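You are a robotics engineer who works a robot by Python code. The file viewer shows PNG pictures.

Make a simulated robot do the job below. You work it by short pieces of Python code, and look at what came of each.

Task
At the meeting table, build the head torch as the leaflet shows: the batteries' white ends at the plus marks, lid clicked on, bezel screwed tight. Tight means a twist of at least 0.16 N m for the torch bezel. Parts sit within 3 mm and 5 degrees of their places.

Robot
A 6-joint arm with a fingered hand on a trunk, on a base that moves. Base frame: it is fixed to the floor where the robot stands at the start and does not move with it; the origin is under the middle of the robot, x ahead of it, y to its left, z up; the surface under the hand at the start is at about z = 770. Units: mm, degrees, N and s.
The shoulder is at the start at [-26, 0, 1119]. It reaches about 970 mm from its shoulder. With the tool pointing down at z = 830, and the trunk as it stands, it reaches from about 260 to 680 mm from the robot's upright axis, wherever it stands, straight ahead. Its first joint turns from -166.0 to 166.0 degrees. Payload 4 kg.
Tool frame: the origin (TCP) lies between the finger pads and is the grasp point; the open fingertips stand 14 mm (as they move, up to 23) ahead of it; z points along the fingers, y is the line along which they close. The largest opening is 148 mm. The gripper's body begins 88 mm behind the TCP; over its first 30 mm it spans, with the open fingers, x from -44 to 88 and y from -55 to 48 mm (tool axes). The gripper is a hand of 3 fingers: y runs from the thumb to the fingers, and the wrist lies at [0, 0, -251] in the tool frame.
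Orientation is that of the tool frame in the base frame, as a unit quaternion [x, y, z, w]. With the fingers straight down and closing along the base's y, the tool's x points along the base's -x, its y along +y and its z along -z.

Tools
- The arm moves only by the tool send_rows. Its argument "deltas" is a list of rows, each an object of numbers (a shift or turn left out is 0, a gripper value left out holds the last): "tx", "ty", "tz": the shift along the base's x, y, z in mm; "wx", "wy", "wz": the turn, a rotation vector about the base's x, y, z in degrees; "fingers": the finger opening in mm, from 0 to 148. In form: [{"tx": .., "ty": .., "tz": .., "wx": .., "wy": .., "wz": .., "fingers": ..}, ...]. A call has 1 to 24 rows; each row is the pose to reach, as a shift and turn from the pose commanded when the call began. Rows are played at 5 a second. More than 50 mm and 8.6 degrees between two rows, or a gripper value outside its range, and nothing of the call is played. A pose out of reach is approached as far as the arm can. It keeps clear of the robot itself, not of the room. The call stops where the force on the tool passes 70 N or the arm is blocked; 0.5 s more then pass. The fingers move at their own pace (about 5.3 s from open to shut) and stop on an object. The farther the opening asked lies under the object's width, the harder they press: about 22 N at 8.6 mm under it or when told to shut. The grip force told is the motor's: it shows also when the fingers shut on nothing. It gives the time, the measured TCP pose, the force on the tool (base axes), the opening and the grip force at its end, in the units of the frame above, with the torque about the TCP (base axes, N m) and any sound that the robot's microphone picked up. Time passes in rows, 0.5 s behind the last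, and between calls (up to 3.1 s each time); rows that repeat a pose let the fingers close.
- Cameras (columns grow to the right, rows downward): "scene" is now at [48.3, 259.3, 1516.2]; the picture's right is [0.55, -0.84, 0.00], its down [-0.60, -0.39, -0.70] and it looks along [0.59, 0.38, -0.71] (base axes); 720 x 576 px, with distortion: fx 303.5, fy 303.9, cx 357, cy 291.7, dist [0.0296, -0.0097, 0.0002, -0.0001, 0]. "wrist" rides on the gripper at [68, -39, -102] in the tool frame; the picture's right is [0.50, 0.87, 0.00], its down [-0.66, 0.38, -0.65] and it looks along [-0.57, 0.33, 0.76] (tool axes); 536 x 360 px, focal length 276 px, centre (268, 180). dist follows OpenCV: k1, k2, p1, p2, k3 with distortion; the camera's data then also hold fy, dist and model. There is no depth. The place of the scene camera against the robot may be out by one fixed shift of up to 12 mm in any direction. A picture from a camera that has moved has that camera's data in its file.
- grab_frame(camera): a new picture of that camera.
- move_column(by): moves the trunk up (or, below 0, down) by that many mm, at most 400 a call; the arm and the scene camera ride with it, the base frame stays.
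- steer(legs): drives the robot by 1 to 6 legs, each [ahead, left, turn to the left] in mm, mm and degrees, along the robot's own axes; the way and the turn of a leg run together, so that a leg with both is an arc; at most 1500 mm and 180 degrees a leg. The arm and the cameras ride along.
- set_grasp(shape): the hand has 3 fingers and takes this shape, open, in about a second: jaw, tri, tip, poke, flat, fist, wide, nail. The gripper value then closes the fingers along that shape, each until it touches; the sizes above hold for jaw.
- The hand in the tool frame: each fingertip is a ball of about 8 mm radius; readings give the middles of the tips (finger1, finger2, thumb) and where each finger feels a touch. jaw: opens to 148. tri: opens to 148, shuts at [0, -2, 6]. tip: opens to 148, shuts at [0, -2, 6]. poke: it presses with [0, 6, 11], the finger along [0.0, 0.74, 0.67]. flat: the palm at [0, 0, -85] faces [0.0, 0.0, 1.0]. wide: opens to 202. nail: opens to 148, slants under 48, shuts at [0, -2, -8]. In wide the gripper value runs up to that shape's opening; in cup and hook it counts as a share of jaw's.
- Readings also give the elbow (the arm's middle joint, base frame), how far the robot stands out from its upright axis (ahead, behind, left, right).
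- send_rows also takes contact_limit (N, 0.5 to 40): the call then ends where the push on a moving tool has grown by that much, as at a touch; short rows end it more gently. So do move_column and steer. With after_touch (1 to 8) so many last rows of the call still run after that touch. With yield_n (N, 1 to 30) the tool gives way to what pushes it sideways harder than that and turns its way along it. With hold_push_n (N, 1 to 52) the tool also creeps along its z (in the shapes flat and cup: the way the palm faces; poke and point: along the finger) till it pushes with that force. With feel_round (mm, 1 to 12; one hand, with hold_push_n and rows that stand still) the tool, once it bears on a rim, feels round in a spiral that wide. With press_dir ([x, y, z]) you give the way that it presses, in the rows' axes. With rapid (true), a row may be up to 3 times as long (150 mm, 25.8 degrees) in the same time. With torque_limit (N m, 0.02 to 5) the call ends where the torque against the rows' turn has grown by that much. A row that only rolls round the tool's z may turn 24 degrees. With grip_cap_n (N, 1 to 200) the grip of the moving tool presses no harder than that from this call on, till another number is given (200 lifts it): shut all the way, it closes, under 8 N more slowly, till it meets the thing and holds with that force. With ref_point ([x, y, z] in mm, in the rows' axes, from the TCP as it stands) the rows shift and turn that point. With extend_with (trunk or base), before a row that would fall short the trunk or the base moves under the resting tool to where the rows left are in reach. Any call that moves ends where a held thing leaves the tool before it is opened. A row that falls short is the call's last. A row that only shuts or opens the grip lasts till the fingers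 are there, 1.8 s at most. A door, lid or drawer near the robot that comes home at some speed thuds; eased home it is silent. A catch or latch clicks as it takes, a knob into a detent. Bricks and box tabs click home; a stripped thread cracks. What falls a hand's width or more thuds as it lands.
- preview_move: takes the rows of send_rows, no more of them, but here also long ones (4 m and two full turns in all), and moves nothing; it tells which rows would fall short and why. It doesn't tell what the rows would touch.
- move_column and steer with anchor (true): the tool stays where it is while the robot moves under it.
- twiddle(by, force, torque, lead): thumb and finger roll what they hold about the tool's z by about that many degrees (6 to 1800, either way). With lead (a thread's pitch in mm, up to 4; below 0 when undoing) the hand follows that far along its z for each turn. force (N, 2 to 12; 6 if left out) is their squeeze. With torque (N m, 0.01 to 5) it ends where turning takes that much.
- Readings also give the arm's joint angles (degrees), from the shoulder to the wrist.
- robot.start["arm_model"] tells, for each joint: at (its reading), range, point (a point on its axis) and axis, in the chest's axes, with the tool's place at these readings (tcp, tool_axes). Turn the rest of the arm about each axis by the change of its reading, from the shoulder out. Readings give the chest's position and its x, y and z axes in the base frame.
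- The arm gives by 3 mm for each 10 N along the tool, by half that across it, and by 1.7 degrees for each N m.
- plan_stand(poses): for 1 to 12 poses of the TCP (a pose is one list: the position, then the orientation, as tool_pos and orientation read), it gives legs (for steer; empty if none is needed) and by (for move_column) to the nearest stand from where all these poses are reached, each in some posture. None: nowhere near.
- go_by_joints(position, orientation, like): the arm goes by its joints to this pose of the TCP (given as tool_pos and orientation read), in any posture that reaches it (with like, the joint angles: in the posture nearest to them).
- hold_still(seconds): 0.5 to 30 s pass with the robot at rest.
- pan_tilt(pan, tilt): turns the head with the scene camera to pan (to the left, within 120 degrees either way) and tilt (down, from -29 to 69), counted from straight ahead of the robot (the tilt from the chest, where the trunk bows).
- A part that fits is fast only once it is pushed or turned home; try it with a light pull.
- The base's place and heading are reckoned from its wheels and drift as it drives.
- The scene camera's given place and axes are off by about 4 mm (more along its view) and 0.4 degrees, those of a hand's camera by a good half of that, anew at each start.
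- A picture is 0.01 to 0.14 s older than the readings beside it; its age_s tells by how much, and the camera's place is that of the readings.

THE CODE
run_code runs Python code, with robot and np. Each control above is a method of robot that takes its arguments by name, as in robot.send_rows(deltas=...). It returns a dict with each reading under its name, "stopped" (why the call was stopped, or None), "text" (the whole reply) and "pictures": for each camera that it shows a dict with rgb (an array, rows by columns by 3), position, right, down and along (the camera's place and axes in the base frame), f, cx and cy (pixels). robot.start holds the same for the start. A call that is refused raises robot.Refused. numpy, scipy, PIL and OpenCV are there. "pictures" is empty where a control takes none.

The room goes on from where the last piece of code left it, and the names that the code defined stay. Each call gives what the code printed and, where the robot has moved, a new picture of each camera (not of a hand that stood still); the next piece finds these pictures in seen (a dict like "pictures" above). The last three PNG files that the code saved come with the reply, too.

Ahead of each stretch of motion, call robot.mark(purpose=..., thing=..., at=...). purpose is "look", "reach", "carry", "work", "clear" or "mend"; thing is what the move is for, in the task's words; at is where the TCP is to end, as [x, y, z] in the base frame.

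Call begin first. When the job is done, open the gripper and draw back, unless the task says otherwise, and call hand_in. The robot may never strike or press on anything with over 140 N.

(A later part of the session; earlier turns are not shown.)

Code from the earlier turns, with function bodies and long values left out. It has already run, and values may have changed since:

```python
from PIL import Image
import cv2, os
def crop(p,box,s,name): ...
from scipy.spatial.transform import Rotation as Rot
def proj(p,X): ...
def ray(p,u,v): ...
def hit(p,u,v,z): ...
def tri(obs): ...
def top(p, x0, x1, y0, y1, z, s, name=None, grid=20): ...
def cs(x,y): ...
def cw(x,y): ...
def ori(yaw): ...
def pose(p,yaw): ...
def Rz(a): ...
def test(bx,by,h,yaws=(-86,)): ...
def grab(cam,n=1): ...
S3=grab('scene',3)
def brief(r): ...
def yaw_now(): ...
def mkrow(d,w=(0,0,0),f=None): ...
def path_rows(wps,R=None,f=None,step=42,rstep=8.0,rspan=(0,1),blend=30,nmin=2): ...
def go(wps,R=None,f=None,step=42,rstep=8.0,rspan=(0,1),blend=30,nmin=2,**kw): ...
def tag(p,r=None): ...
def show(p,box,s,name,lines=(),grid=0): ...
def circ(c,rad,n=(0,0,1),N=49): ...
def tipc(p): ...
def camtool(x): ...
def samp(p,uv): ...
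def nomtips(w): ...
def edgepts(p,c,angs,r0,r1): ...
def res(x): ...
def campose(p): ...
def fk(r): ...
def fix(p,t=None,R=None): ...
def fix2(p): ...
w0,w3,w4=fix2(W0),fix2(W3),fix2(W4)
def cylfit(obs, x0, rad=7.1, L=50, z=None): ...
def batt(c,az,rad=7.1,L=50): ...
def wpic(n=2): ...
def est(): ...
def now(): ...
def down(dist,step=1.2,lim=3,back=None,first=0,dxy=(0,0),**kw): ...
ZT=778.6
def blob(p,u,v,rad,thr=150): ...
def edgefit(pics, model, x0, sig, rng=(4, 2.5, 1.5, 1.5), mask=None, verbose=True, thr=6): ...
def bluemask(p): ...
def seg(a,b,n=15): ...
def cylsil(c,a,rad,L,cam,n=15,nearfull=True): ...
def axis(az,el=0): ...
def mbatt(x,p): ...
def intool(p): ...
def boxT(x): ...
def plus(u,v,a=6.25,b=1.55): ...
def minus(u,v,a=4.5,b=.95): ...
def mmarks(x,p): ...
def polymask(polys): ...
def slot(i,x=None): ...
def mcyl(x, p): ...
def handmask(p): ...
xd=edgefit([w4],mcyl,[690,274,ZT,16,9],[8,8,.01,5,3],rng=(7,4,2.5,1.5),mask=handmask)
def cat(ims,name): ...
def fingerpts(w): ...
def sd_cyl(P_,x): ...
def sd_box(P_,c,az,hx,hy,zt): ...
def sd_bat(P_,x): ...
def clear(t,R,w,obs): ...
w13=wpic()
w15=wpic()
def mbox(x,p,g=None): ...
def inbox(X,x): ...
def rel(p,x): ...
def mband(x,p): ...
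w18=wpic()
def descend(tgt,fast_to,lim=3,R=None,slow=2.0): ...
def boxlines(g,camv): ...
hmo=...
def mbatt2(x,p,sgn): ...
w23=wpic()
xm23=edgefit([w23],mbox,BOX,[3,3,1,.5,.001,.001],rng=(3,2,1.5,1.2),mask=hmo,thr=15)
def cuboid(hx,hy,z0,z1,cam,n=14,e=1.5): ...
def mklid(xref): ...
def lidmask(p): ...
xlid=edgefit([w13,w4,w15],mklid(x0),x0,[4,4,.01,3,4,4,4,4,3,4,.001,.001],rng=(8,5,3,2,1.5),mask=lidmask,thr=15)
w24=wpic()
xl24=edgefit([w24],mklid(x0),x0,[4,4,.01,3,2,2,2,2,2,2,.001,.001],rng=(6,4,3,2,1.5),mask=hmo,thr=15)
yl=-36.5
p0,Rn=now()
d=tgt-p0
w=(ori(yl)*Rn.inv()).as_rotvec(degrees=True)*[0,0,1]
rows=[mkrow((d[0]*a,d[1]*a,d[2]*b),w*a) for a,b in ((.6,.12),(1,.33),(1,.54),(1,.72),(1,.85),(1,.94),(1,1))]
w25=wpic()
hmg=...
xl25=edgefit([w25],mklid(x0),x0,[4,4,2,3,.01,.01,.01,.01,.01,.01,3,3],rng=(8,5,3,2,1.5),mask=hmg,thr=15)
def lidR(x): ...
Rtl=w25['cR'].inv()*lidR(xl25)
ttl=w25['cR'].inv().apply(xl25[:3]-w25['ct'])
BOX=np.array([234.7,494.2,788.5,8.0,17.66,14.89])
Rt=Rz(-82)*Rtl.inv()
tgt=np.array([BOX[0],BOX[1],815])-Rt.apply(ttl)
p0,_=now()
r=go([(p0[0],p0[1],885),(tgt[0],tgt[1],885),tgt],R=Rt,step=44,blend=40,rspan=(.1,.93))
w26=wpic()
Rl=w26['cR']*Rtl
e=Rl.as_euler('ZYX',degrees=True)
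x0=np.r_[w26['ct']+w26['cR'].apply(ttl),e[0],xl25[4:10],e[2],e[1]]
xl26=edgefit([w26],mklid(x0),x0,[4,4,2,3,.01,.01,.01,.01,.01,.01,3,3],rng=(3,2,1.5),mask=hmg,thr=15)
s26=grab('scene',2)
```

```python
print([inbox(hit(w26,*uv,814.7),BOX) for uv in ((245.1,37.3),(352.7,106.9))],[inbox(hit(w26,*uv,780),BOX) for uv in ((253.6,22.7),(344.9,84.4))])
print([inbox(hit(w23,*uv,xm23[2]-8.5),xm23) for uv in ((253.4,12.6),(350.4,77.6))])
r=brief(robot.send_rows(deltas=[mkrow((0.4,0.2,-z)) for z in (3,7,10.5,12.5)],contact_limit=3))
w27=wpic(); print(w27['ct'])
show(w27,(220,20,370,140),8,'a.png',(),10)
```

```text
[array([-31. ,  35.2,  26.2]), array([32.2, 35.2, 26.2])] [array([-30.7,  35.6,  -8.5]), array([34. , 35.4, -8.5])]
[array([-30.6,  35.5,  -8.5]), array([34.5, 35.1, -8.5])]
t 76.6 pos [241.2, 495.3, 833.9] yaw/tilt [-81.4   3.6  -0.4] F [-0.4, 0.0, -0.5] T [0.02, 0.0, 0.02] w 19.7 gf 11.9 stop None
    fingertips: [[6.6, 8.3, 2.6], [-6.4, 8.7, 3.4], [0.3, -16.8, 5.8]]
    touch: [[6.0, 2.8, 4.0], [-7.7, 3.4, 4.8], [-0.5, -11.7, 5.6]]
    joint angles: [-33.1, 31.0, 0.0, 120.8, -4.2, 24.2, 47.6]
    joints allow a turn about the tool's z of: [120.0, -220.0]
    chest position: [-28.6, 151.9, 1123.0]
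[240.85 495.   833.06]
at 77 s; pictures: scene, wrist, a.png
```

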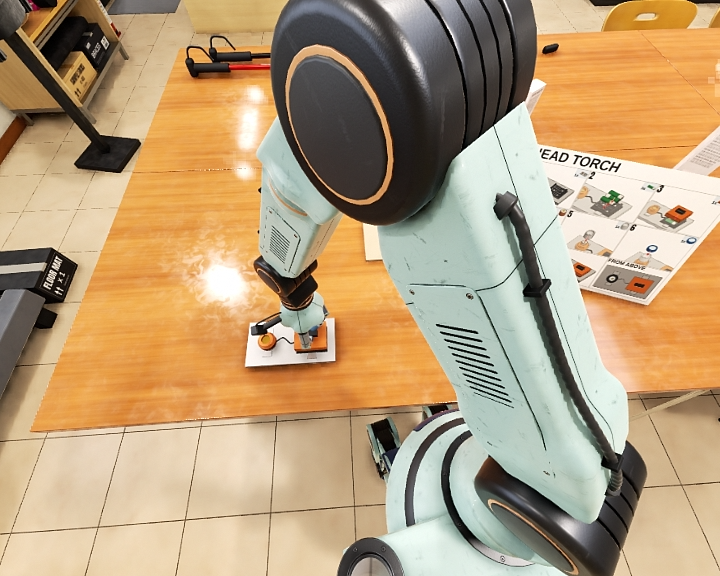

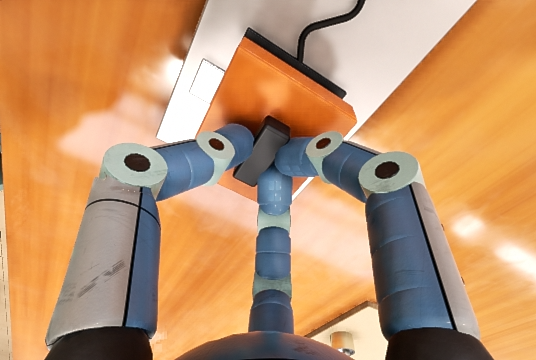

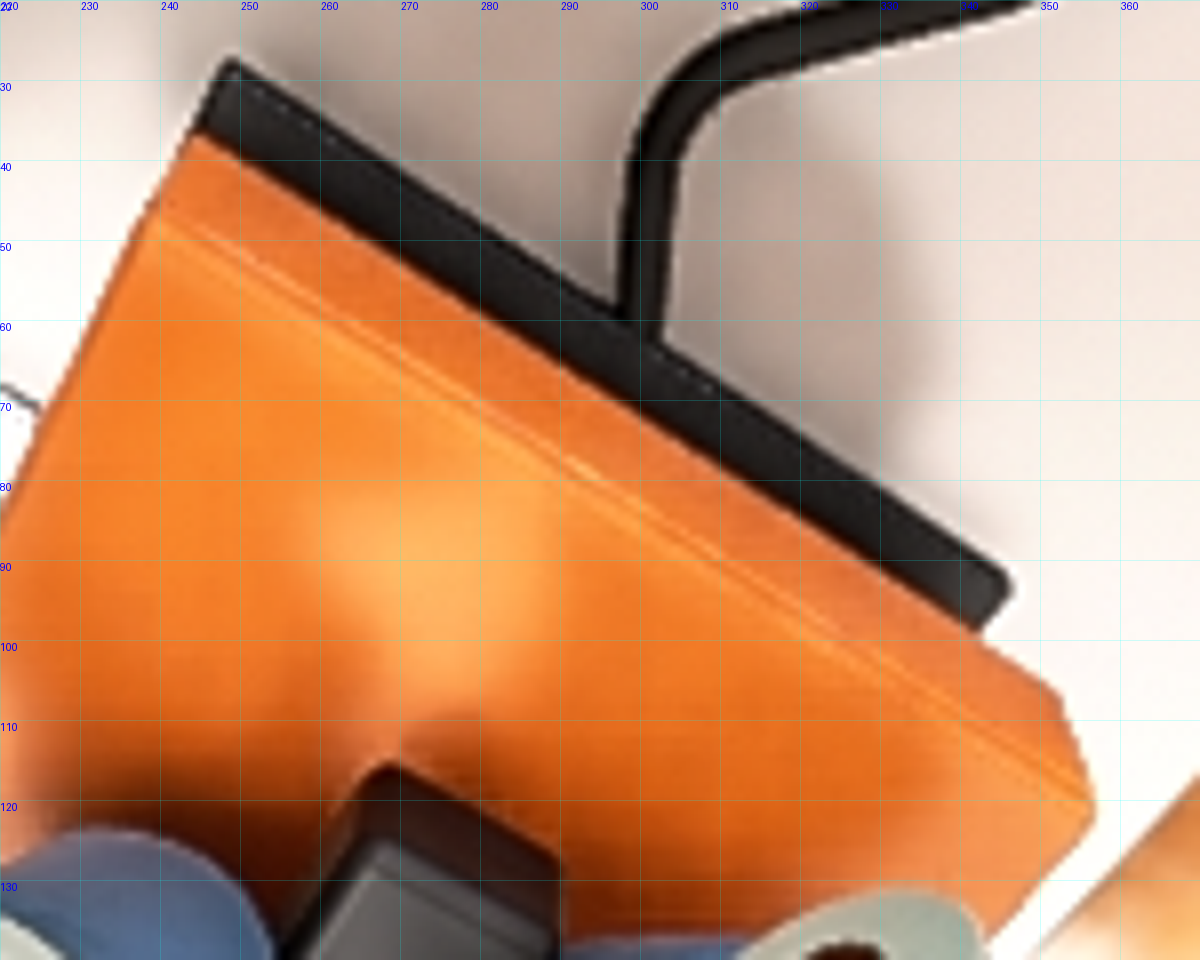

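```python
zl=(w27['ct']+w27['cR'].apply(ttl))[2]
A=np.array([inbox(hit(w27,*uv,zl),BOX) for uv in ((244.3,36.5),(352.3,106.2))]); B=np.array([inbox(hit(w27,*uv,780),BOX) for uv in ((248.8,26.9),(346.5,92))])
print(A,B)
err=(A[:,:2]-[[-31.15,35.59],[31.15,35.59]])-(B[:,:2]-[[-30.6,35.5],[34.5,35.1]]); print(err)
e=np.average(err,0,[3,1]); d=Rz(8).apply([-e[0],-e[1],0]); print(d)
r=down(15,step=1.2,lim=4,dxy=d[:2])
w28=wpic(); print(w28['ct'],w28['ct']+w28['cR'].apply(ttl))
show(w28,(180,20,380,220),5,'a.png',(),0)
```

```text
[[-29.9  35.6  13.2]
 [ 33.3  35.9  13.2]] [[-30.3  35.5  -8.5]
 [ 34.4  35.6  -8.5]]
[[ 0.95  0.01]
 [ 2.25 -0.19]]
[-1.27 -0.14  0.  ]
t 79.4 pos [239.6, 495.4, 820.9] yaw/tilt [-81.4   3.6  -0.4] F [0.6, 0.5, 1.1] T [-0.03, 0.04, 0.01] w 19.6 gf 12.1 stop None
    fingertips: [[6.6, 8.3, 2.6], [-7.2, 8.0, 1.4], [0.3, -16.8, 5.8]]
    touch: [[6.0, 3.3, 4.4], [-6.6, 3.2, 6.0], [-0.1, -12.2, 5.6]]
    joint angles: [-33.1, 32.9, 0.0, 120.6, -4.5, 22.5, 47.9]
    joints allow a turn about the tool's z of: [120.0, -220.0]
    chest position: [-28.5, 151.8, 1123.0]
[239.86 494.71 820.22] [235.36 494.1  788.87]
at 79 s; pictures: scene, wrist, a.png
```

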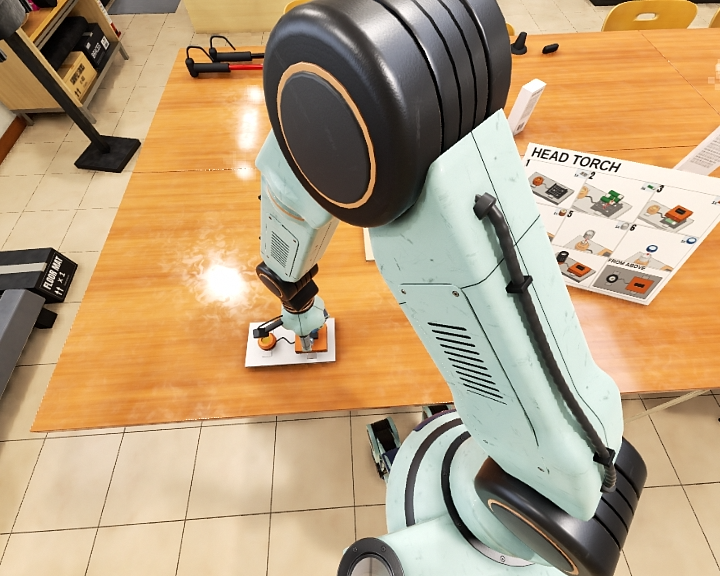

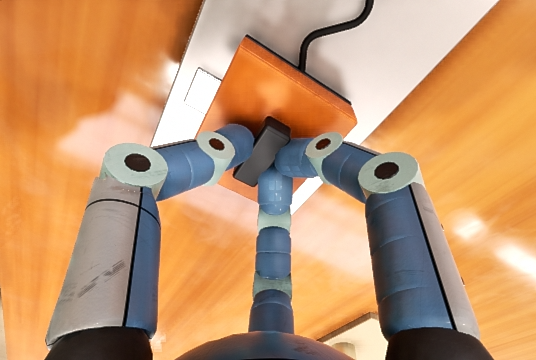

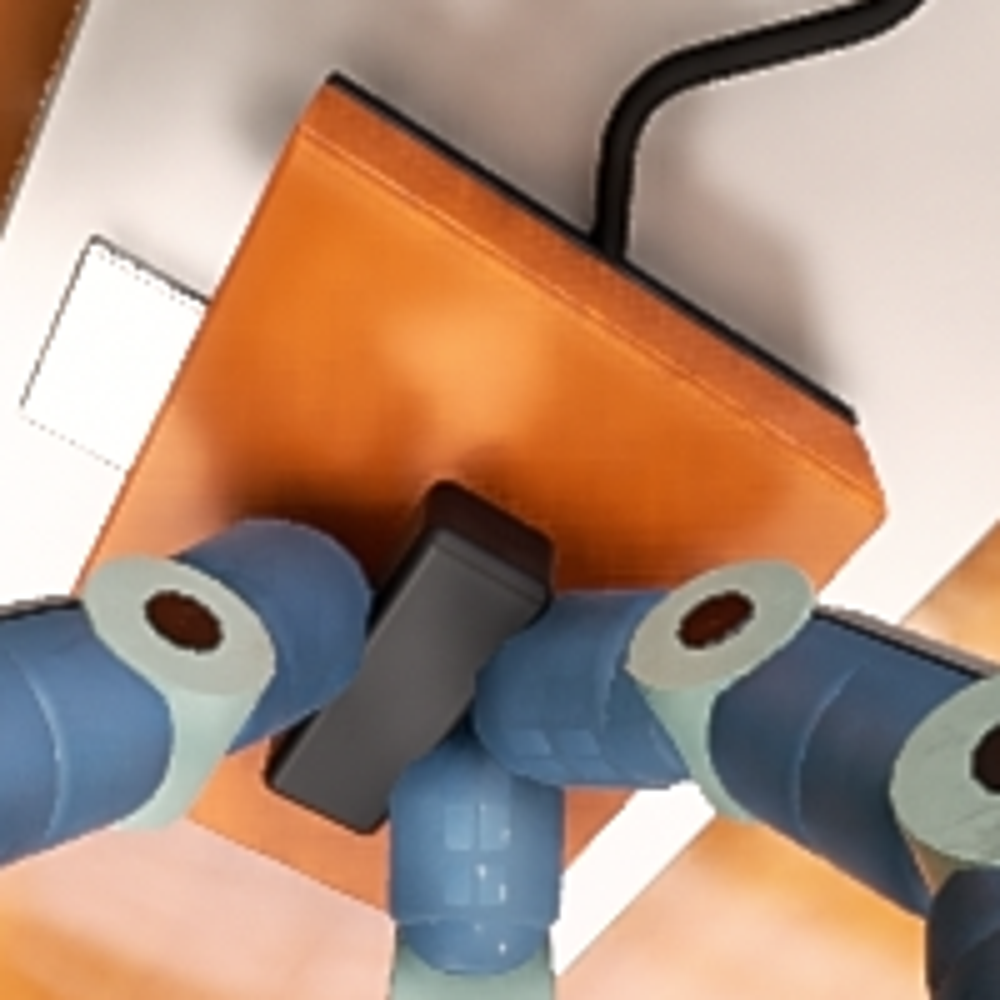

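```python
robot.mark(purpose="work",thing="lid",at=[239.8,494.7,816])
r=down(9,step=1.0,lim=22)
w29=wpic(); print(w29['ct'],w29['ct']+w29['cR'].apply(ttl))
show(w29,(180,20,380,220),5,'a.png',(),0)
```

```text
t 81.4 pos [238.8, 494.8, 818.5] yaw/tilt [-81.4   3.9  -0.3] F [1.3, 1.4, 23.6] T [-0.03, 0.32, -0.05] w 20.3 gf 12.1 stop None
    fingertips: [[6.5, 8.9, 2.6], [-6.7, 9.5, 1.9], [-0.3, -16.8, 4.1]]
    touch: [[6.4, 3.7, 5.2], [-5.1, 4.7, 5.2], [-0.9, -15.2, 9.9]]
    joint angles: [-32.9, 33.3, 0.0, 120.4, -3.9, 22.3, 47.2]
    joints allow a turn about the tool's z of: [120.0, -220.0]
    chest position: [-27.1, 151.4, 1123.9]
    heard: snap
[238.54 494.94 817.89] [233.91 494.37 786.56]
at 81 s; pictures: scene, wrist, a.png
```

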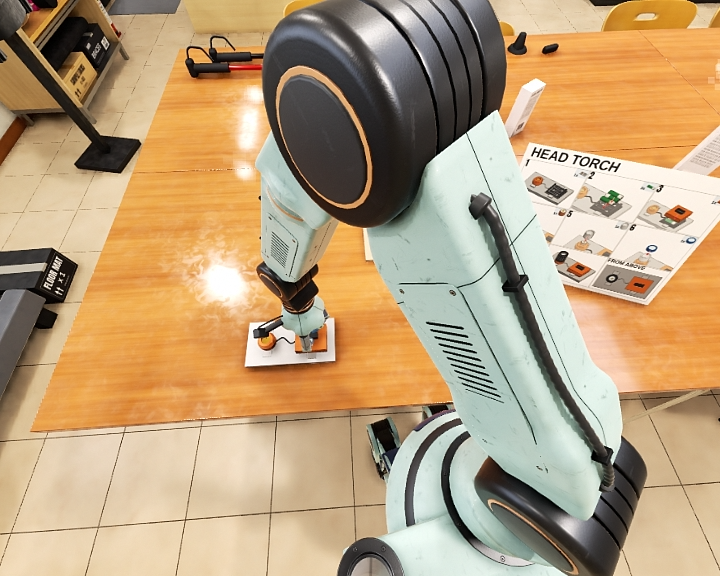

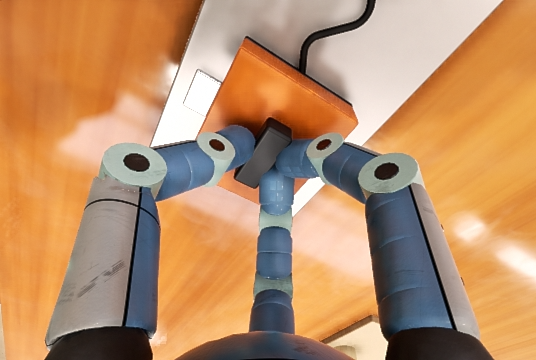

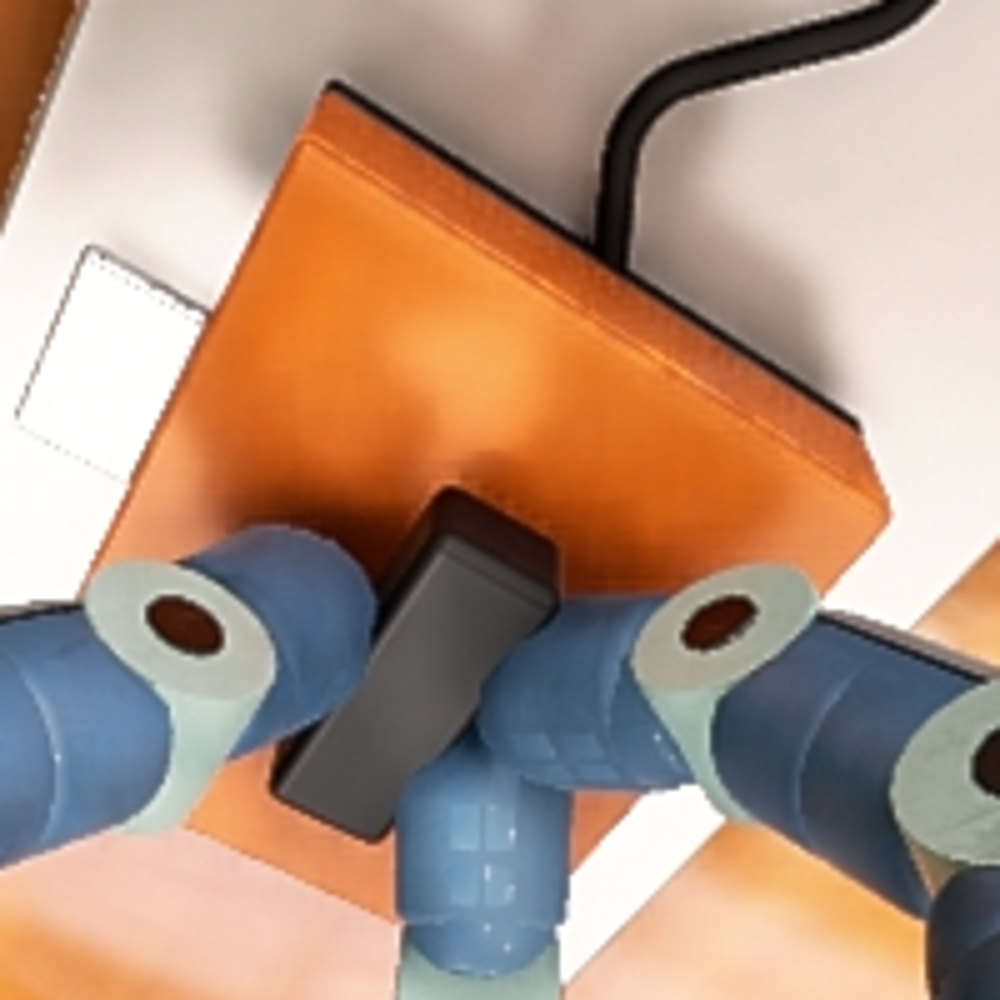

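```python
r=brief(robot.send_rows(deltas=[mkrow((0,0,z)) for z in (3,6,8.5,10,10,10)]))
w30=wpic(); print(w30['ct'])
```

```text
t 82.7 pos [239.4, 494.3, 820.3] yaw/tilt [-81.3   3.7  -0.4] F [2.3, 1.4, -1.8] T [0.02, 0.04, -0.01] w 18.7 gf 11.9 stop None
    mean force: [1.59, 2.88, -1.78]
    fingertips: [[6.7, 8.8, 3.6], [-5.6, 8.2, 2.3], [-0.2, -15.7, 5.5]]
    touch: [[5.6, 3.7, 2.7], [-5.7, 4.6, 2.9], [-0.1, -11.2, 4.3]]
    joint angles: [-33.0, 32.9, 0.0, 120.7, -4.4, 22.3, 47.8]
    joints allow a turn about the tool's z of: [120.0, -220.0]
    chest position: [-29.0, 152.4, 1121.9]
[239.42 494.32 819.89]
at 83 s; pictures: scene, wrist
```

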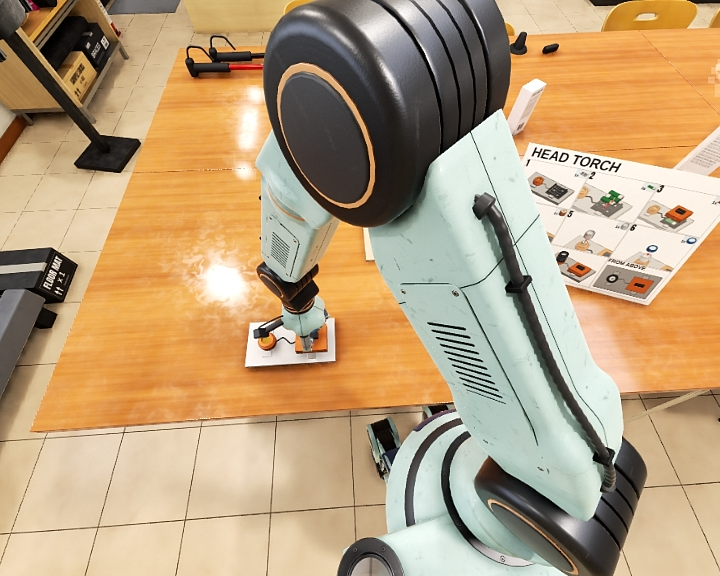

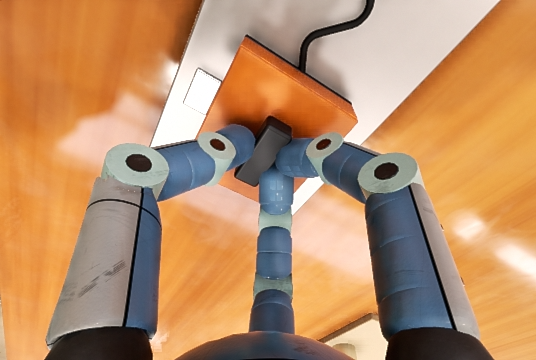

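```python
xd=edgefit([w13,w15,w24,w25],mcyl,xd,[4,4,.01,3,2],rng=(4,2.5,1.5),mask=bluemask)
xr=edgefit([w13,w15],mcyl,[517,303,ZT,22,14],[6,6,.01,5,3],rng=(10,6,4,2.5,1.5),thr=10)
cat([show(w25,(195,195,250,255),8,None,mcyl(xd,w25)),show(w15,(405,65,520,165),7,None,mcyl(xr,w15),10)],'a.png')
cat([show(w18,(135,185,230,270),8,None,(),10),show(w3,(355,82,410,130),10,None,(),10)],'b.png')
# leaflet rectified
src=np.float32([[529,142],[735,182],[648,305],[479,262]]); dst=np.float32([[0,0],[1300,0],[1300,950],[0,950]])
Image.fromarray(cv2.warpPerspective(S3['rgb'],cv2.getPerspectiveTransform(src,dst),(1300,950),flags=cv2.INTER_CUBIC)).save('c.png')
```

```text
fit [690.77 278.01 778.6   12.66   9.84] n 282 rms 0.38
fit [517.29 301.88 778.6   21.86  13.05] n 116 rms 0.43
at 83 s; pictures: a.png, b.png, c.png
```

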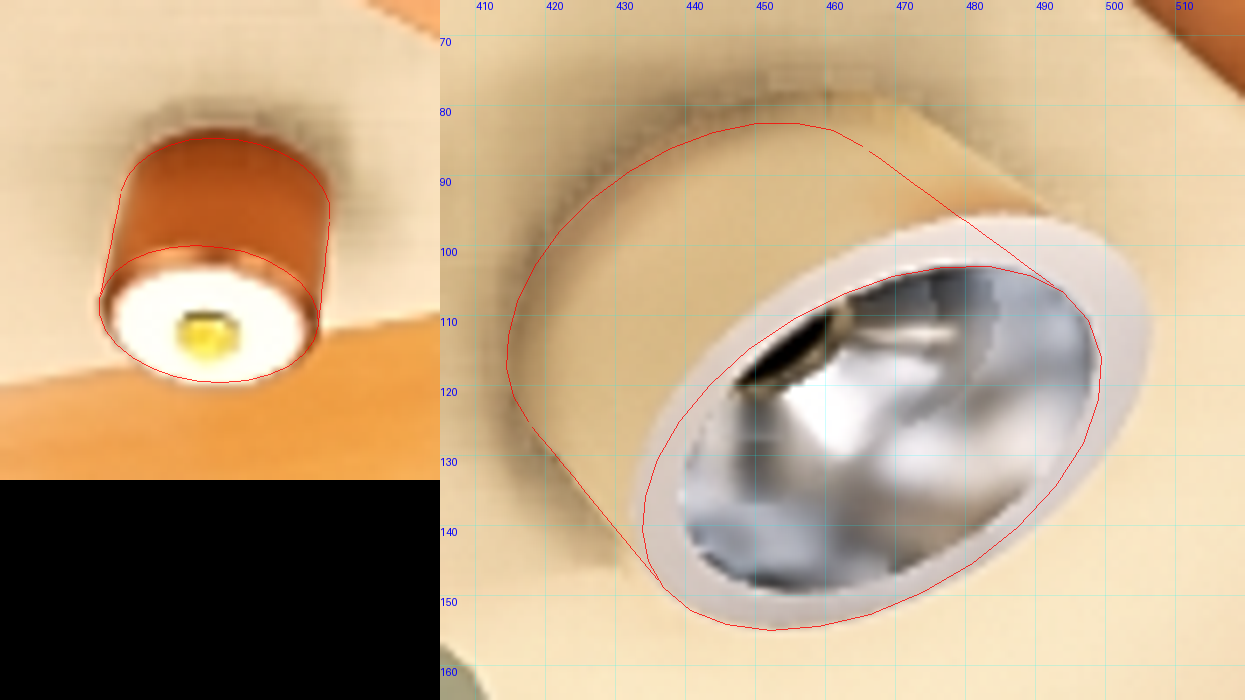

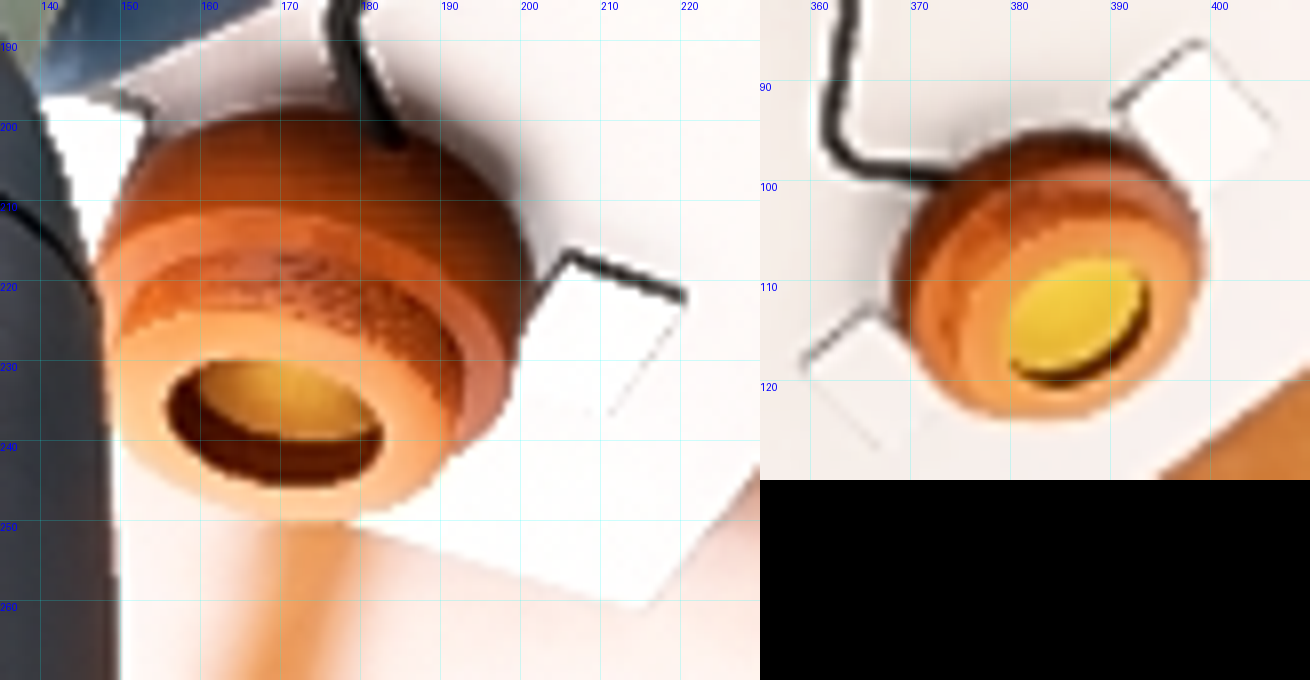

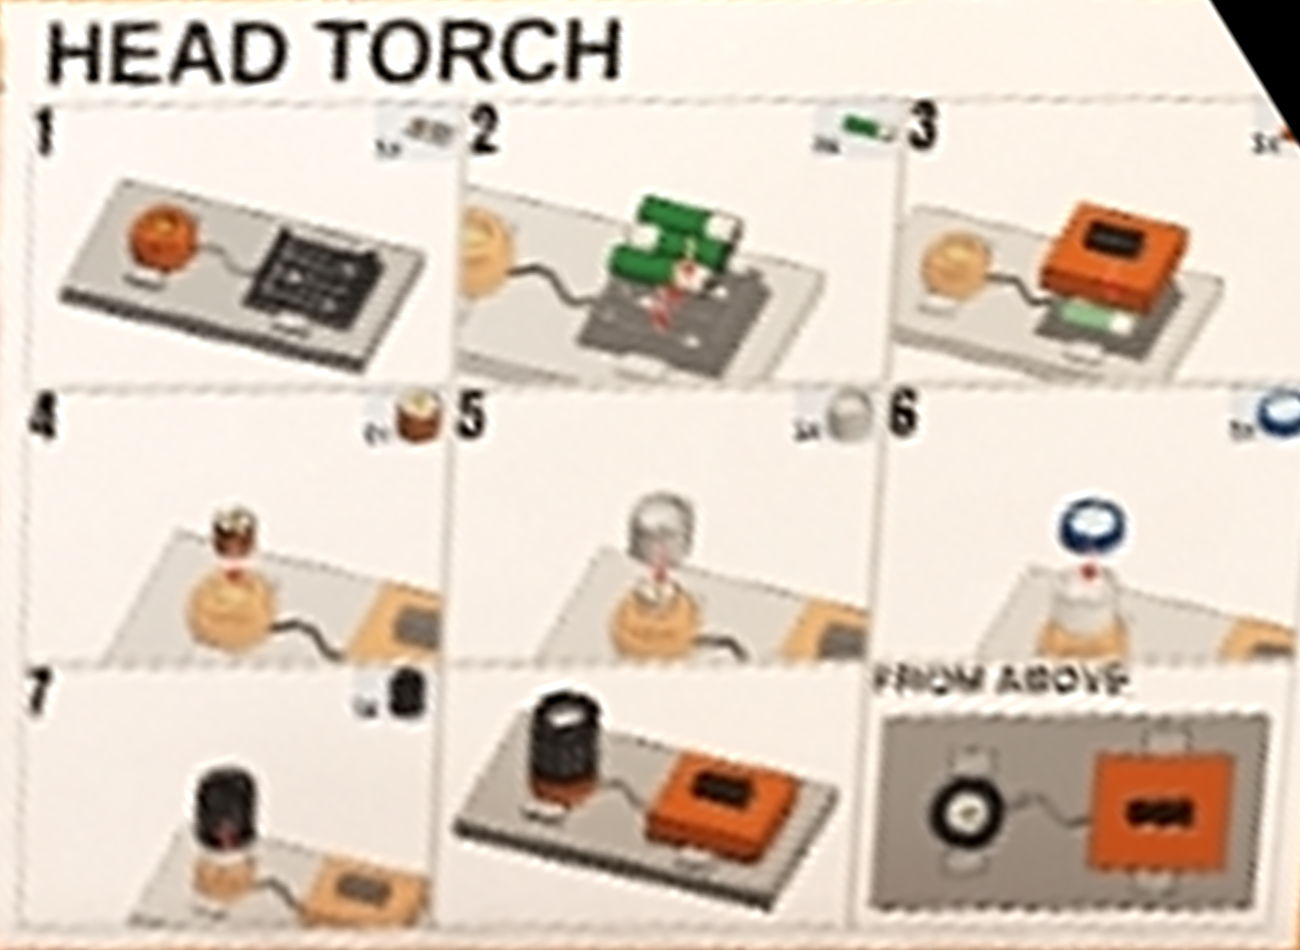

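```python
def arc(c,rad,cam,a0,a1,n=15):
    t=np.arctan2(cam[1]-c[1],cam[0]-c[0])+np.radians(np.linspace(a0,a1,n)); return np.array(c)+rad*np.c_[np.cos(t),np.sin(t),0*t]
def mhead(x,p,pocket=True): # x,y,ztop,rp,rn,rb,hn,depth
    cam=p['position']; c=np.array(x[:3])
    o=[arc(c,x[4],cam,0,350,36),arc(c-[0,0,x[6]],x[5],cam,-100,100,21),arc(c-[0,0,x[6]],x[4],cam,-70,70,15)]
    if pocket: o+=[arc(c,x[3],cam,0,350,36),arc(c-[0,0,x[7]],x[3],cam,130,230,9)]
    return o
hm18=polymask([[(0,140),(180,120),(210,170),(140,198),(150,222),(152,360),(0,360)]])
xh=edgefit([w18,w3],mhead,[220.5,600,806,10.5,17,21,9,6],[4,4,4,2,2,2,3,3],rng=(5,3,2,1.5),mask=lambda p:hm18(p) if p is w18 else bluemask(p),thr=12)
cat([show(w18,(135,185,230,270),6,None,mhead(xh,w18)),show(w3,(355,82,410,130),9,None,mhead(xh,w3))],'b.png')
robot.mark(purpose="clear",thing="lid",at=[239.4,494.3,860])
r=brief(robot.send_rows(deltas=[mkrow((0,0,0),f=36)]))
robot.mark(purpose="reach",thing="LED",at=[690.8,278,795.3])
p0,_=now()
r=go([(p0[0],p0[1],868),(688,279,860),(690.8,278,822)],R=-35,step=46,blend=30,rspan=(0.05,.92))
w31=wpic(); print(w31['ct'])
xd31=edgefit([w31],mcyl,xd,[4,4,.01,2,1],rng=(5,3,2,1.5),mask=bluemask)
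show(w31,(200,80,340,210),7,'a.png',mcyl(xd31,w31))
```

```text
fit [220.38 598.61 806.19  10.08  16.33  21.1    7.77   5.38] n 217 rms 0.34
t 84.0 pos [239.1, 494.7, 821.0] yaw/tilt [-81.3   3.6  -0.4] F [0.1, 1.0, 5.0] T [0.04, -0.07, 0.01] w 36.3 gf 0.2 stop None
    mean force: [0.64, 1.08, 0.81]
    fingertips: [[20.9, 13.0, 5.1], [-19.6, 13.4, 5.0], [-0.2, -25.9, 5.3]]
    touch: [[17.4, 16.4, 15.3], [-16.9, 16.6, 14.0], -]
    joint angles: [-33.1, 32.7, 0.0, 120.8, -4.7, 22.4, 48.1]
    joints allow a turn about the tool's z of: [120.0, -220.0]
    chest position: [-29.3, 152.0, 1122.0]
t 88.1 pos [689.9, 277.3, 822.8] yaw/tilt [-35.3  -0.1  -0.1] F [-0.5, 0.2, -0.1] T [0.01, 0.04, 0.04] w 37.0 gf 0.1 stop None
    fingertips: [[23.5, 12.8, 5.6], [-22.6, 13.0, 5.8], [-0.2, -25.9, 5.3]]
    joint angles: [9.8, 66.2, 0.0, 41.1, 1.3, 64.8, -45.6]
    joints allow a turn about the tool's z of: [210.0, -120.0]
    chest position: [-29.1, 152.1, 1122.0]
[690.32 277.12 821.6 ]
fit [689.91 277.26 778.6   16.89   8.67] n 70 rms 0.42
at 88 s; pictures: scene, wrist, b.png, a.png
```

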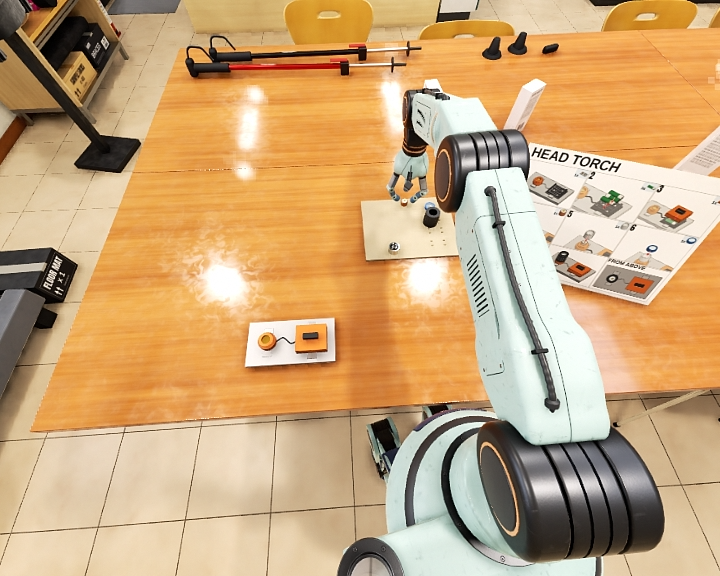

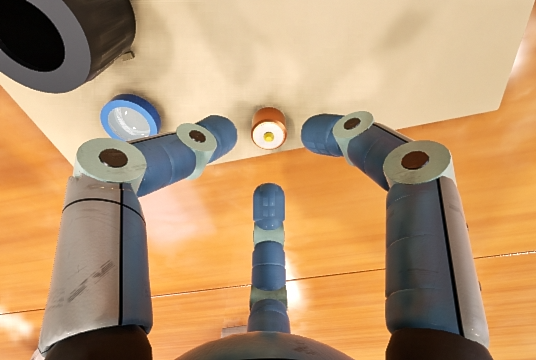

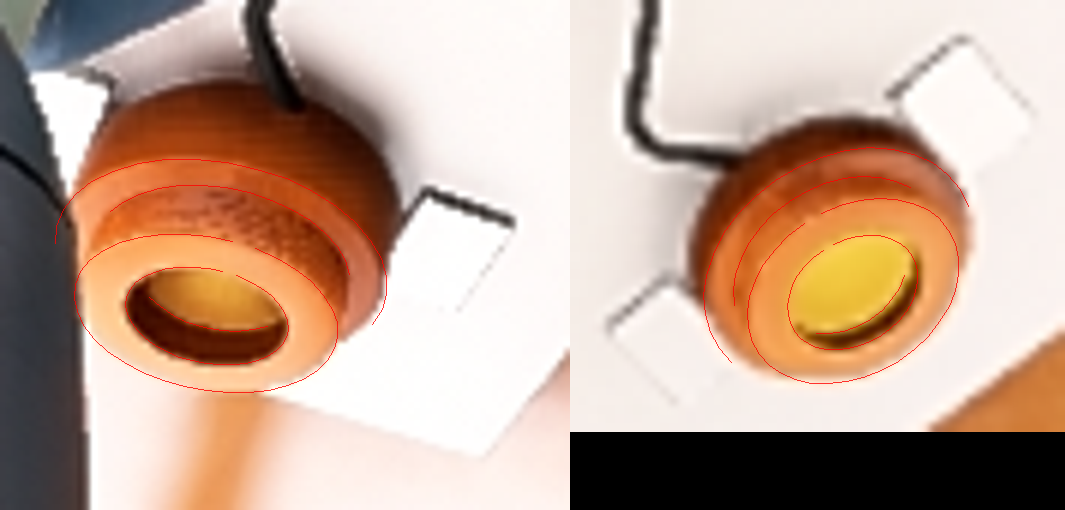

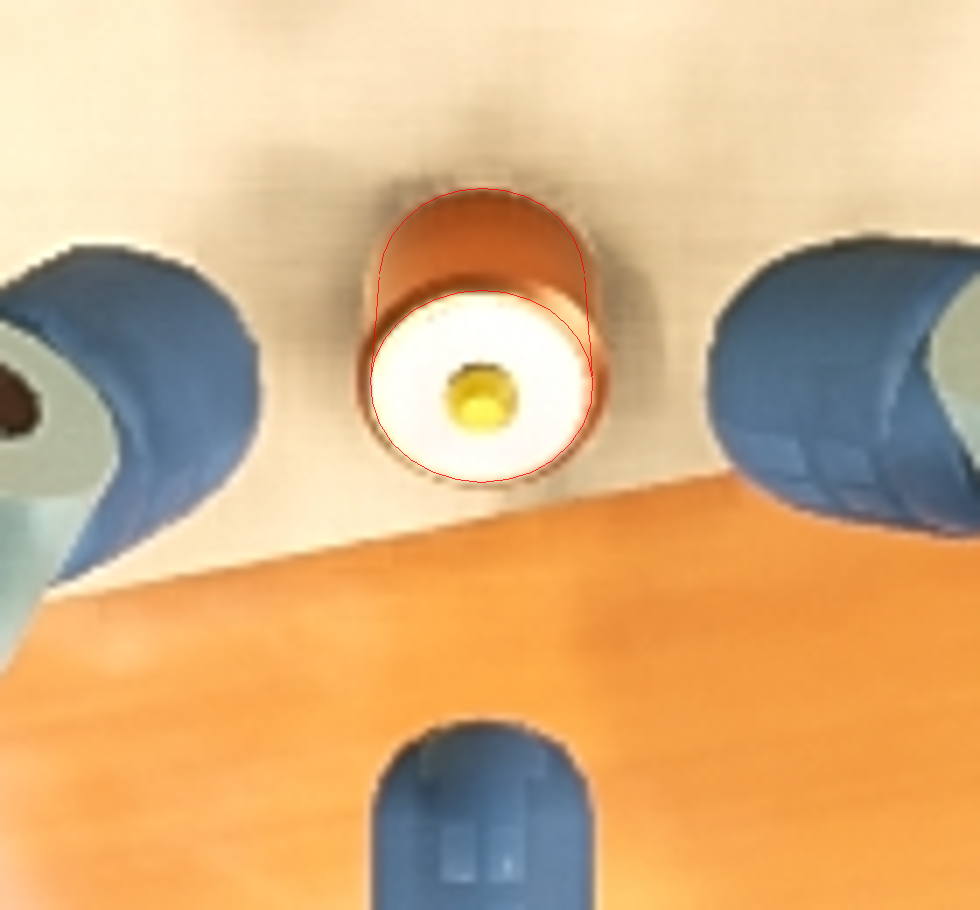

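```python
def tax(tx,ty,sgn=1): 
    a=np.array([np.tan(np.radians(tx)),np.tan(np.radians(ty)),sgn]); return a/np.linalg.norm(a)
def mled(x,p,sgn=1): # bottom centre, tiltx, tilty, h, r, hdisc, rdisc
    a=tax(x[3],x[4],sgn); c=np.array(x[:3])
    s=cylsil(c+a*x[5]/2,a,x[6],x[5],p['position'],n=12)
    return s[:3]+[circ(c+a*x[7],x[8],a,30)]
xd31=edgefit([w31],mled,[690.9,277.2,ZT,0,0,13.5,9.6,14.7,8.6],[2,2,.01,.01,.01,.01,1,2,1],rng=(2,1.5,1.2),mask=bluemask)
def lower(tgt,lim=3,n=None):
    p0,Rn=now(); d=np.array(tgt)-p0; D=-d[2]; zs=[]; z=D; st=1.3
    while z>1: zs.append(z); z-=st; st=min(5,st*1.6)
    zs=zs[::-1]
    return brief(robot.send_rows(deltas=[mkrow((d[0]*min(1,(i+1)/2),d[1]*min(1,(i+1)/2),-z)) for i,z in enumerate(zs)],contact_limit=lim))
r=lower((xd31[0],xd31[1],795.3))
if r['stopped'] is None:
    r=brief(robot.send_rows(deltas=[mkrow((0,0,0),f=10),mkrow((0,0,0),f=10)],grip_cap_n=8))
w32=wpic(); t32=intool(w32); print(w32['ct'])
ml=lambda x,p:mled(x,p,-1)
xdh=edgefit([t32],ml,[0,0,w32['ct'][2]-ZT,0,0,*xd31[5:]],[2,2,1.5,3,3,.01,.01,.01,.01],rng=(4,2,1.5,1.2),mask=bluemask)
show(t32,(200,90,340,210),7,'a.png',ml(xdh,t32))
```

```text
fit [690.96 276.96 778.6   -0.    -0.    13.5    9.67  15.38   8.63] n 62 rms 0.3
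t 89.8 pos [690.2, 278.8, 794.3] yaw/tilt [-35.3  -0.1  -0.1] F [-0.2, -0.2, 0.7] T [0.03, 0.01, 0.01] w 37.0 gf 0.1 stop None
    fingertips: [[23.5, 12.8, 5.6], [-22.6, 13.0, 5.8], [-0.2, -25.9, 5.3]]
    joint angles: [9.8, 69.3, 0.0, 39.2, 1.3, 63.7, -45.5]
    joints allow a turn about the tool's z of: [210.0, -120.0]
    chest position: [-29.2, 152.1, 1122.0]
t 90.8 pos [690.3, 278.8, 794.3] yaw/tilt [-35.3  -0.1  -0.1] F [-0.7, -0.8, -0.5] T [-0.01, 0.0, -0.04] w 19.8 gf 7.8 stop None
    mean force: [-0.08, 0.1, 0.1]
    fingertips: [[13.1, 7.0, 5.6], [-14.7, 8.1, 5.0], [0.3, -16.1, 5.4]]
    touch: [[8.1, 5.6, 5.2], [-8.9, 5.2, 4.8], [0.1, -9.6, 5.8]]
    joint angles: [9.8, 69.2, 0.0, 39.2, 1.3, 63.6, -45.5]
    joints allow a turn about the tool's z of: [210.0, -120.0]
    chest position: [-29.2, 152.1, 1122.0]
[690.37 278.88 793.84]
fit [-1.68  0.15 15.68  0.47 -0.85 13.5   9.67 15.38  8.63] n 20 rms 0.21
at 91 s; pictures: scene, wrist, a.png
```

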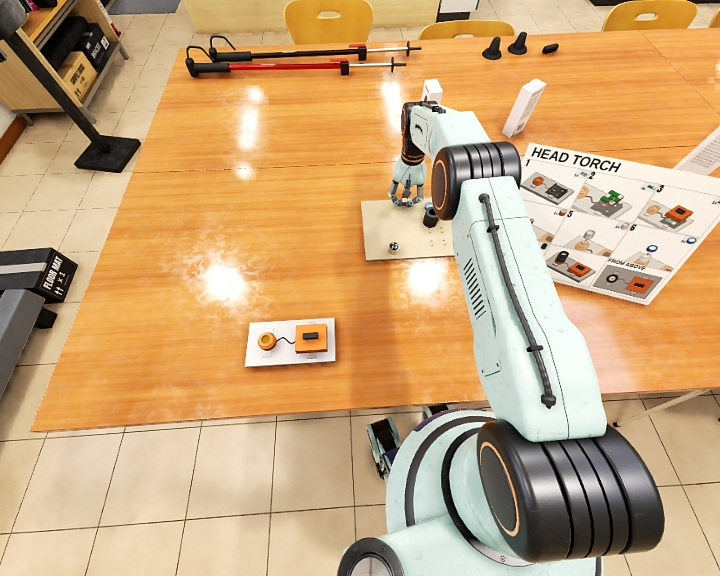

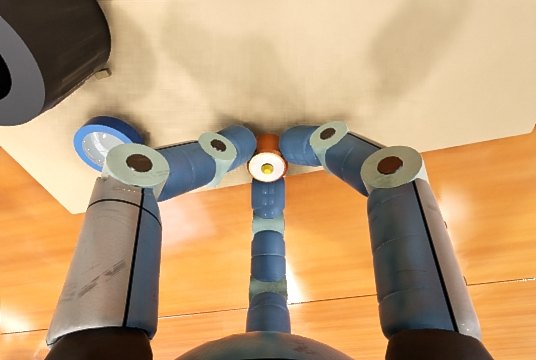

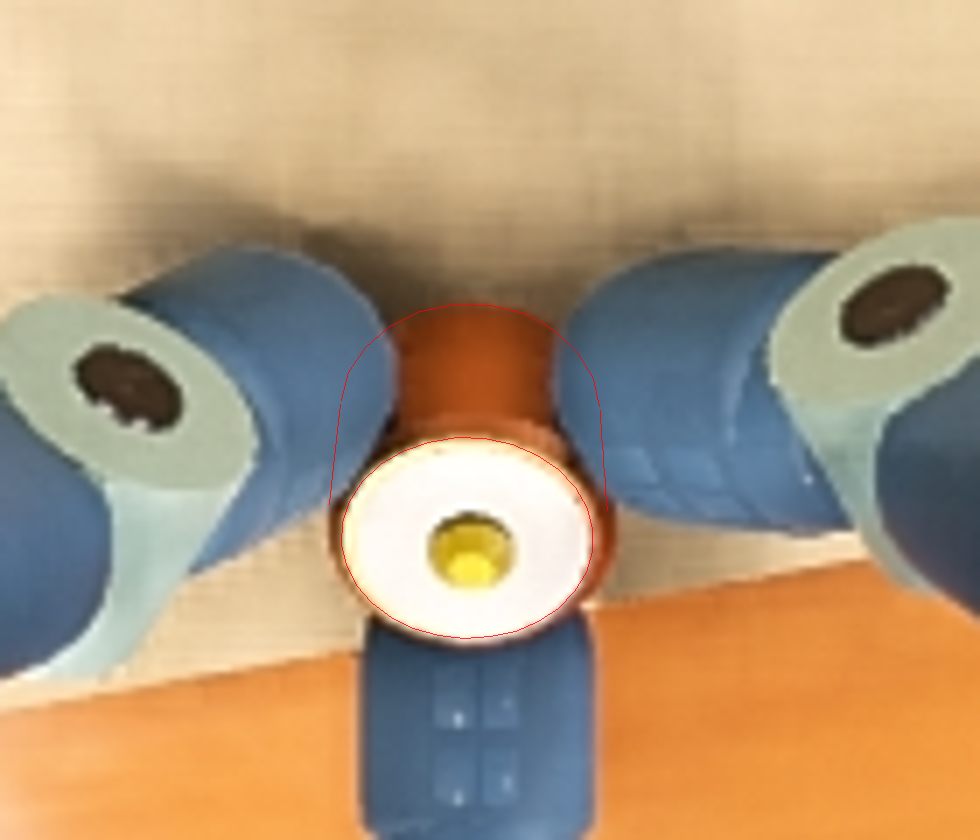

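```python
offd=np.array([-1.3,0.1,15.5]); yw=15
tgt=np.array([220.4,598.8,818])-ori(yw).apply(offd)
robot.mark(purpose="carry",thing="LED",at=[float(tgt[0]),float(tgt[1]),820.5])
p0,_=now()
r=go([(p0[0]-3,p0[1],858),(tgt[0],tgt[1],868),tgt],R=yw,step=46,blend=40,rspan=(0.05,.92))
w33=wpic(); t33=intool(w33); print(w33['ct'])
hmL=polymask([[(0,140),(195,128),(225,119),(250,124),(258,132),(278,132),(290,120),(345,115),(536,130),(536,360),(0,360)]])
xh33=edgefit([w33],mhead,xh,[4,4,1,.5,.5,.5,1,1],rng=(5,3,2,1.5),mask=hmL,thr=12)
xdh=edgefit([t33],ml,xdh,[2,2,.5,3,3,.01,.01,.01,.01],rng=(2,1.5,1.2),mask=polymask([[(0,140),(235,115),(259,135),(258,150),(240,168)],[(277,135),(300,115),(536,140),(296,168),(278,150)]]))
show(w33,(200,70,340,200),8,'a.png',mhead(xh33,w33))
```

```text
t 95.2 pos [220.3, 596.9, 833.8] yaw/tilt [15.1 -0.2  0. ] F [1.0, -0.1, 0.1] T [0.03, 0.02, 0.0] w 18.9 gf 8.0 stop None
    fingertips: [[13.1, 7.0, 5.6], [-14.7, 8.1, 5.0], [0.3, -16.1, 5.4]]
    touch: [[8.2, 4.7, 5.0], [-8.4, 4.1, 5.3], [0.0, -10.3, 5.3]]
    joint angles: [-43.8, 37.2, 0.0, 107.4, -11.3, 30.1, -32.3]
    joints allow a turn about the tool's z of: [200.0, -140.0]
    chest position: [-29.2, 152.0, 1122.0]
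[219.79 596.65 833.43]
fit [220.4  597.62 806.03   9.93  16.4   20.92   7.56   5.38] n 47 rms 0.33
fit [-1.25 -0.16 15.95 -2.04  2.02 13.5   9.67 15.38  8.62] n 37 rms 0.32
at 95 s; pictures: scene, wrist, a.png
```

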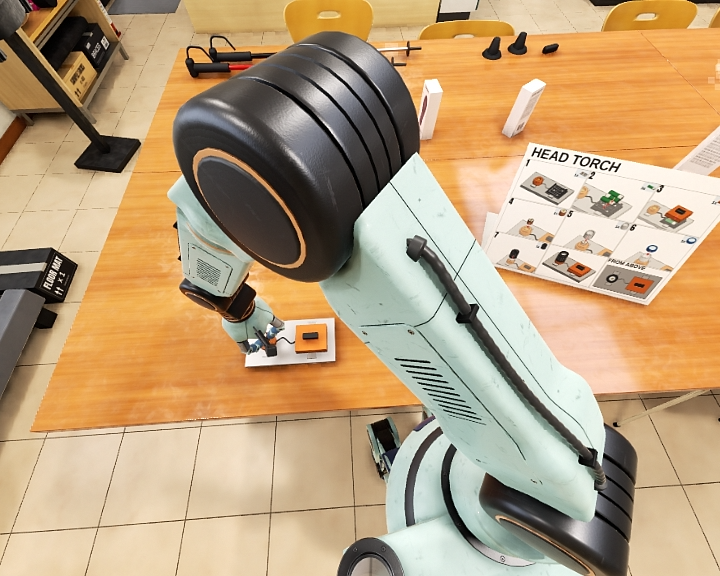

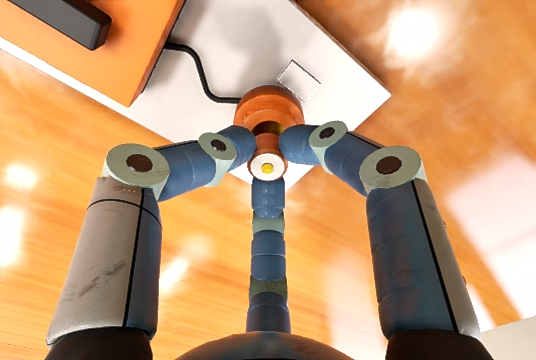

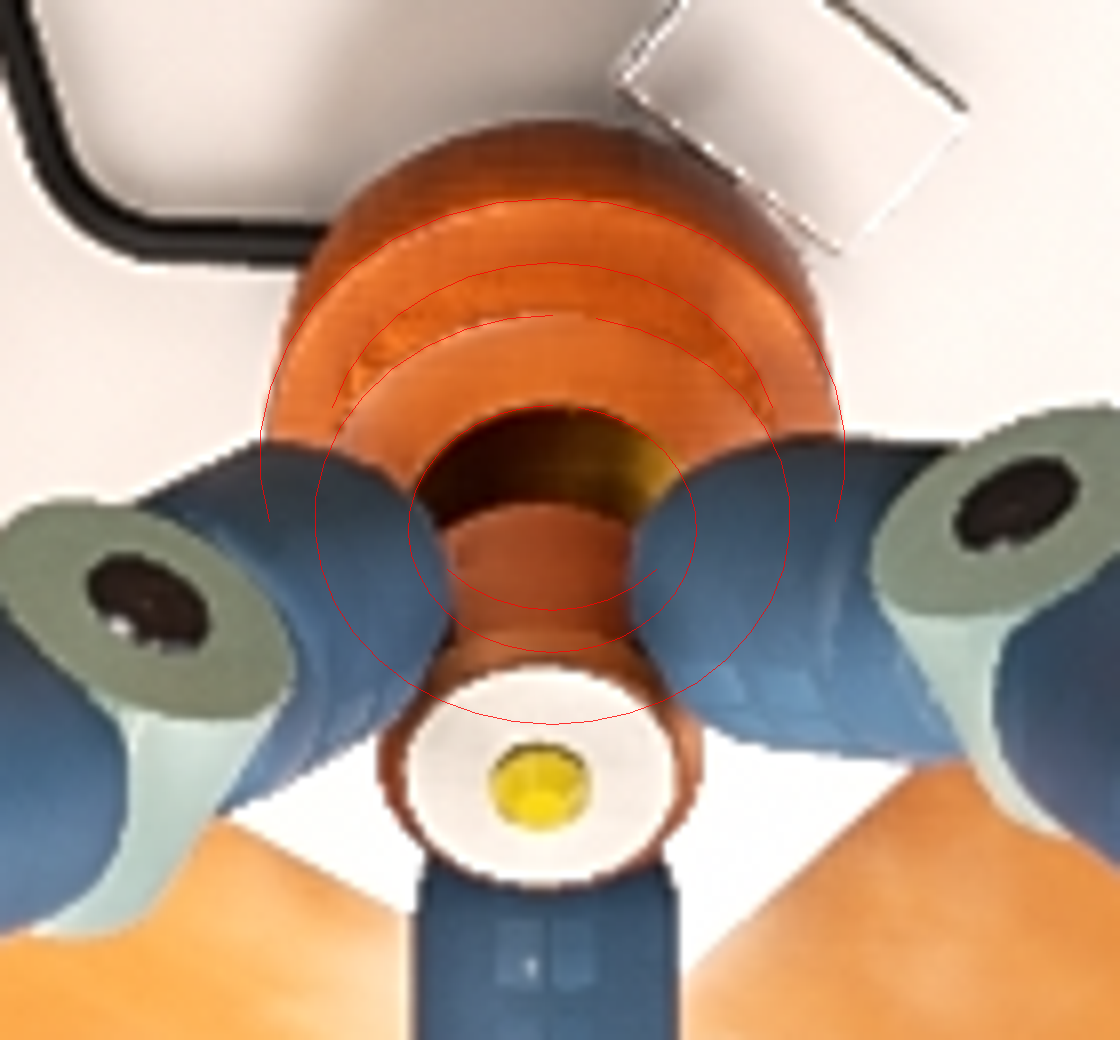

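```python
r=down(15,step=1.0,first=8,lim=2.5,dxy=(-0.6,0.55))
w34=wpic(); t34=intool(w34); print(w34['ct'])
xh34=edgefit([w34],mhead,xh33,[4,4,.5,.1,.1,.1,.1,.1],rng=(3,2,1.5),mask=hmL,thr=12)
show(w34,(210,80,330,200),9,'a.png',())
```

```text
t 97.5 pos [220.2, 599.0, 822.1] yaw/tilt [15.1 -0.2  0. ] F [-1.6, 0.3, 0.7] T [0.04, -0.01, -0.02] w 18.9 gf 7.8 stop stopped in row 9: the force on the tool changed by as much as was asked; the commanded pose now lies on the row's line, as far along as the tool got
    fingertips: [[13.1, 7.0, 5.6], [-14.7, 8.1, 5.0], [0.3, -16.1, 5.4]]
    touch: [[8.4, 4.2, 4.0], [-9.2, 5.4, 5.0], [-0.2, -9.8, 4.5]]
    joint angles: [-43.8, 38.8, 0.0, 107.0, -11.8, 28.8, -31.8]
    joints allow a turn about the tool's z of: [200.0, -140.0]
    chest position: [-29.2, 152.1, 1121.9]
    stopped in row 9: the force on the tool changed by as much as was asked; the commanded pose now lies on the row's line, as far along as the tool got
[220.   598.62 821.83]
fit [221.23 598.8  806.07   9.93  16.39  20.94   7.56   5.38] n 24 rms 0.32
at 98 s; pictures: scene, wrist, a.png
```

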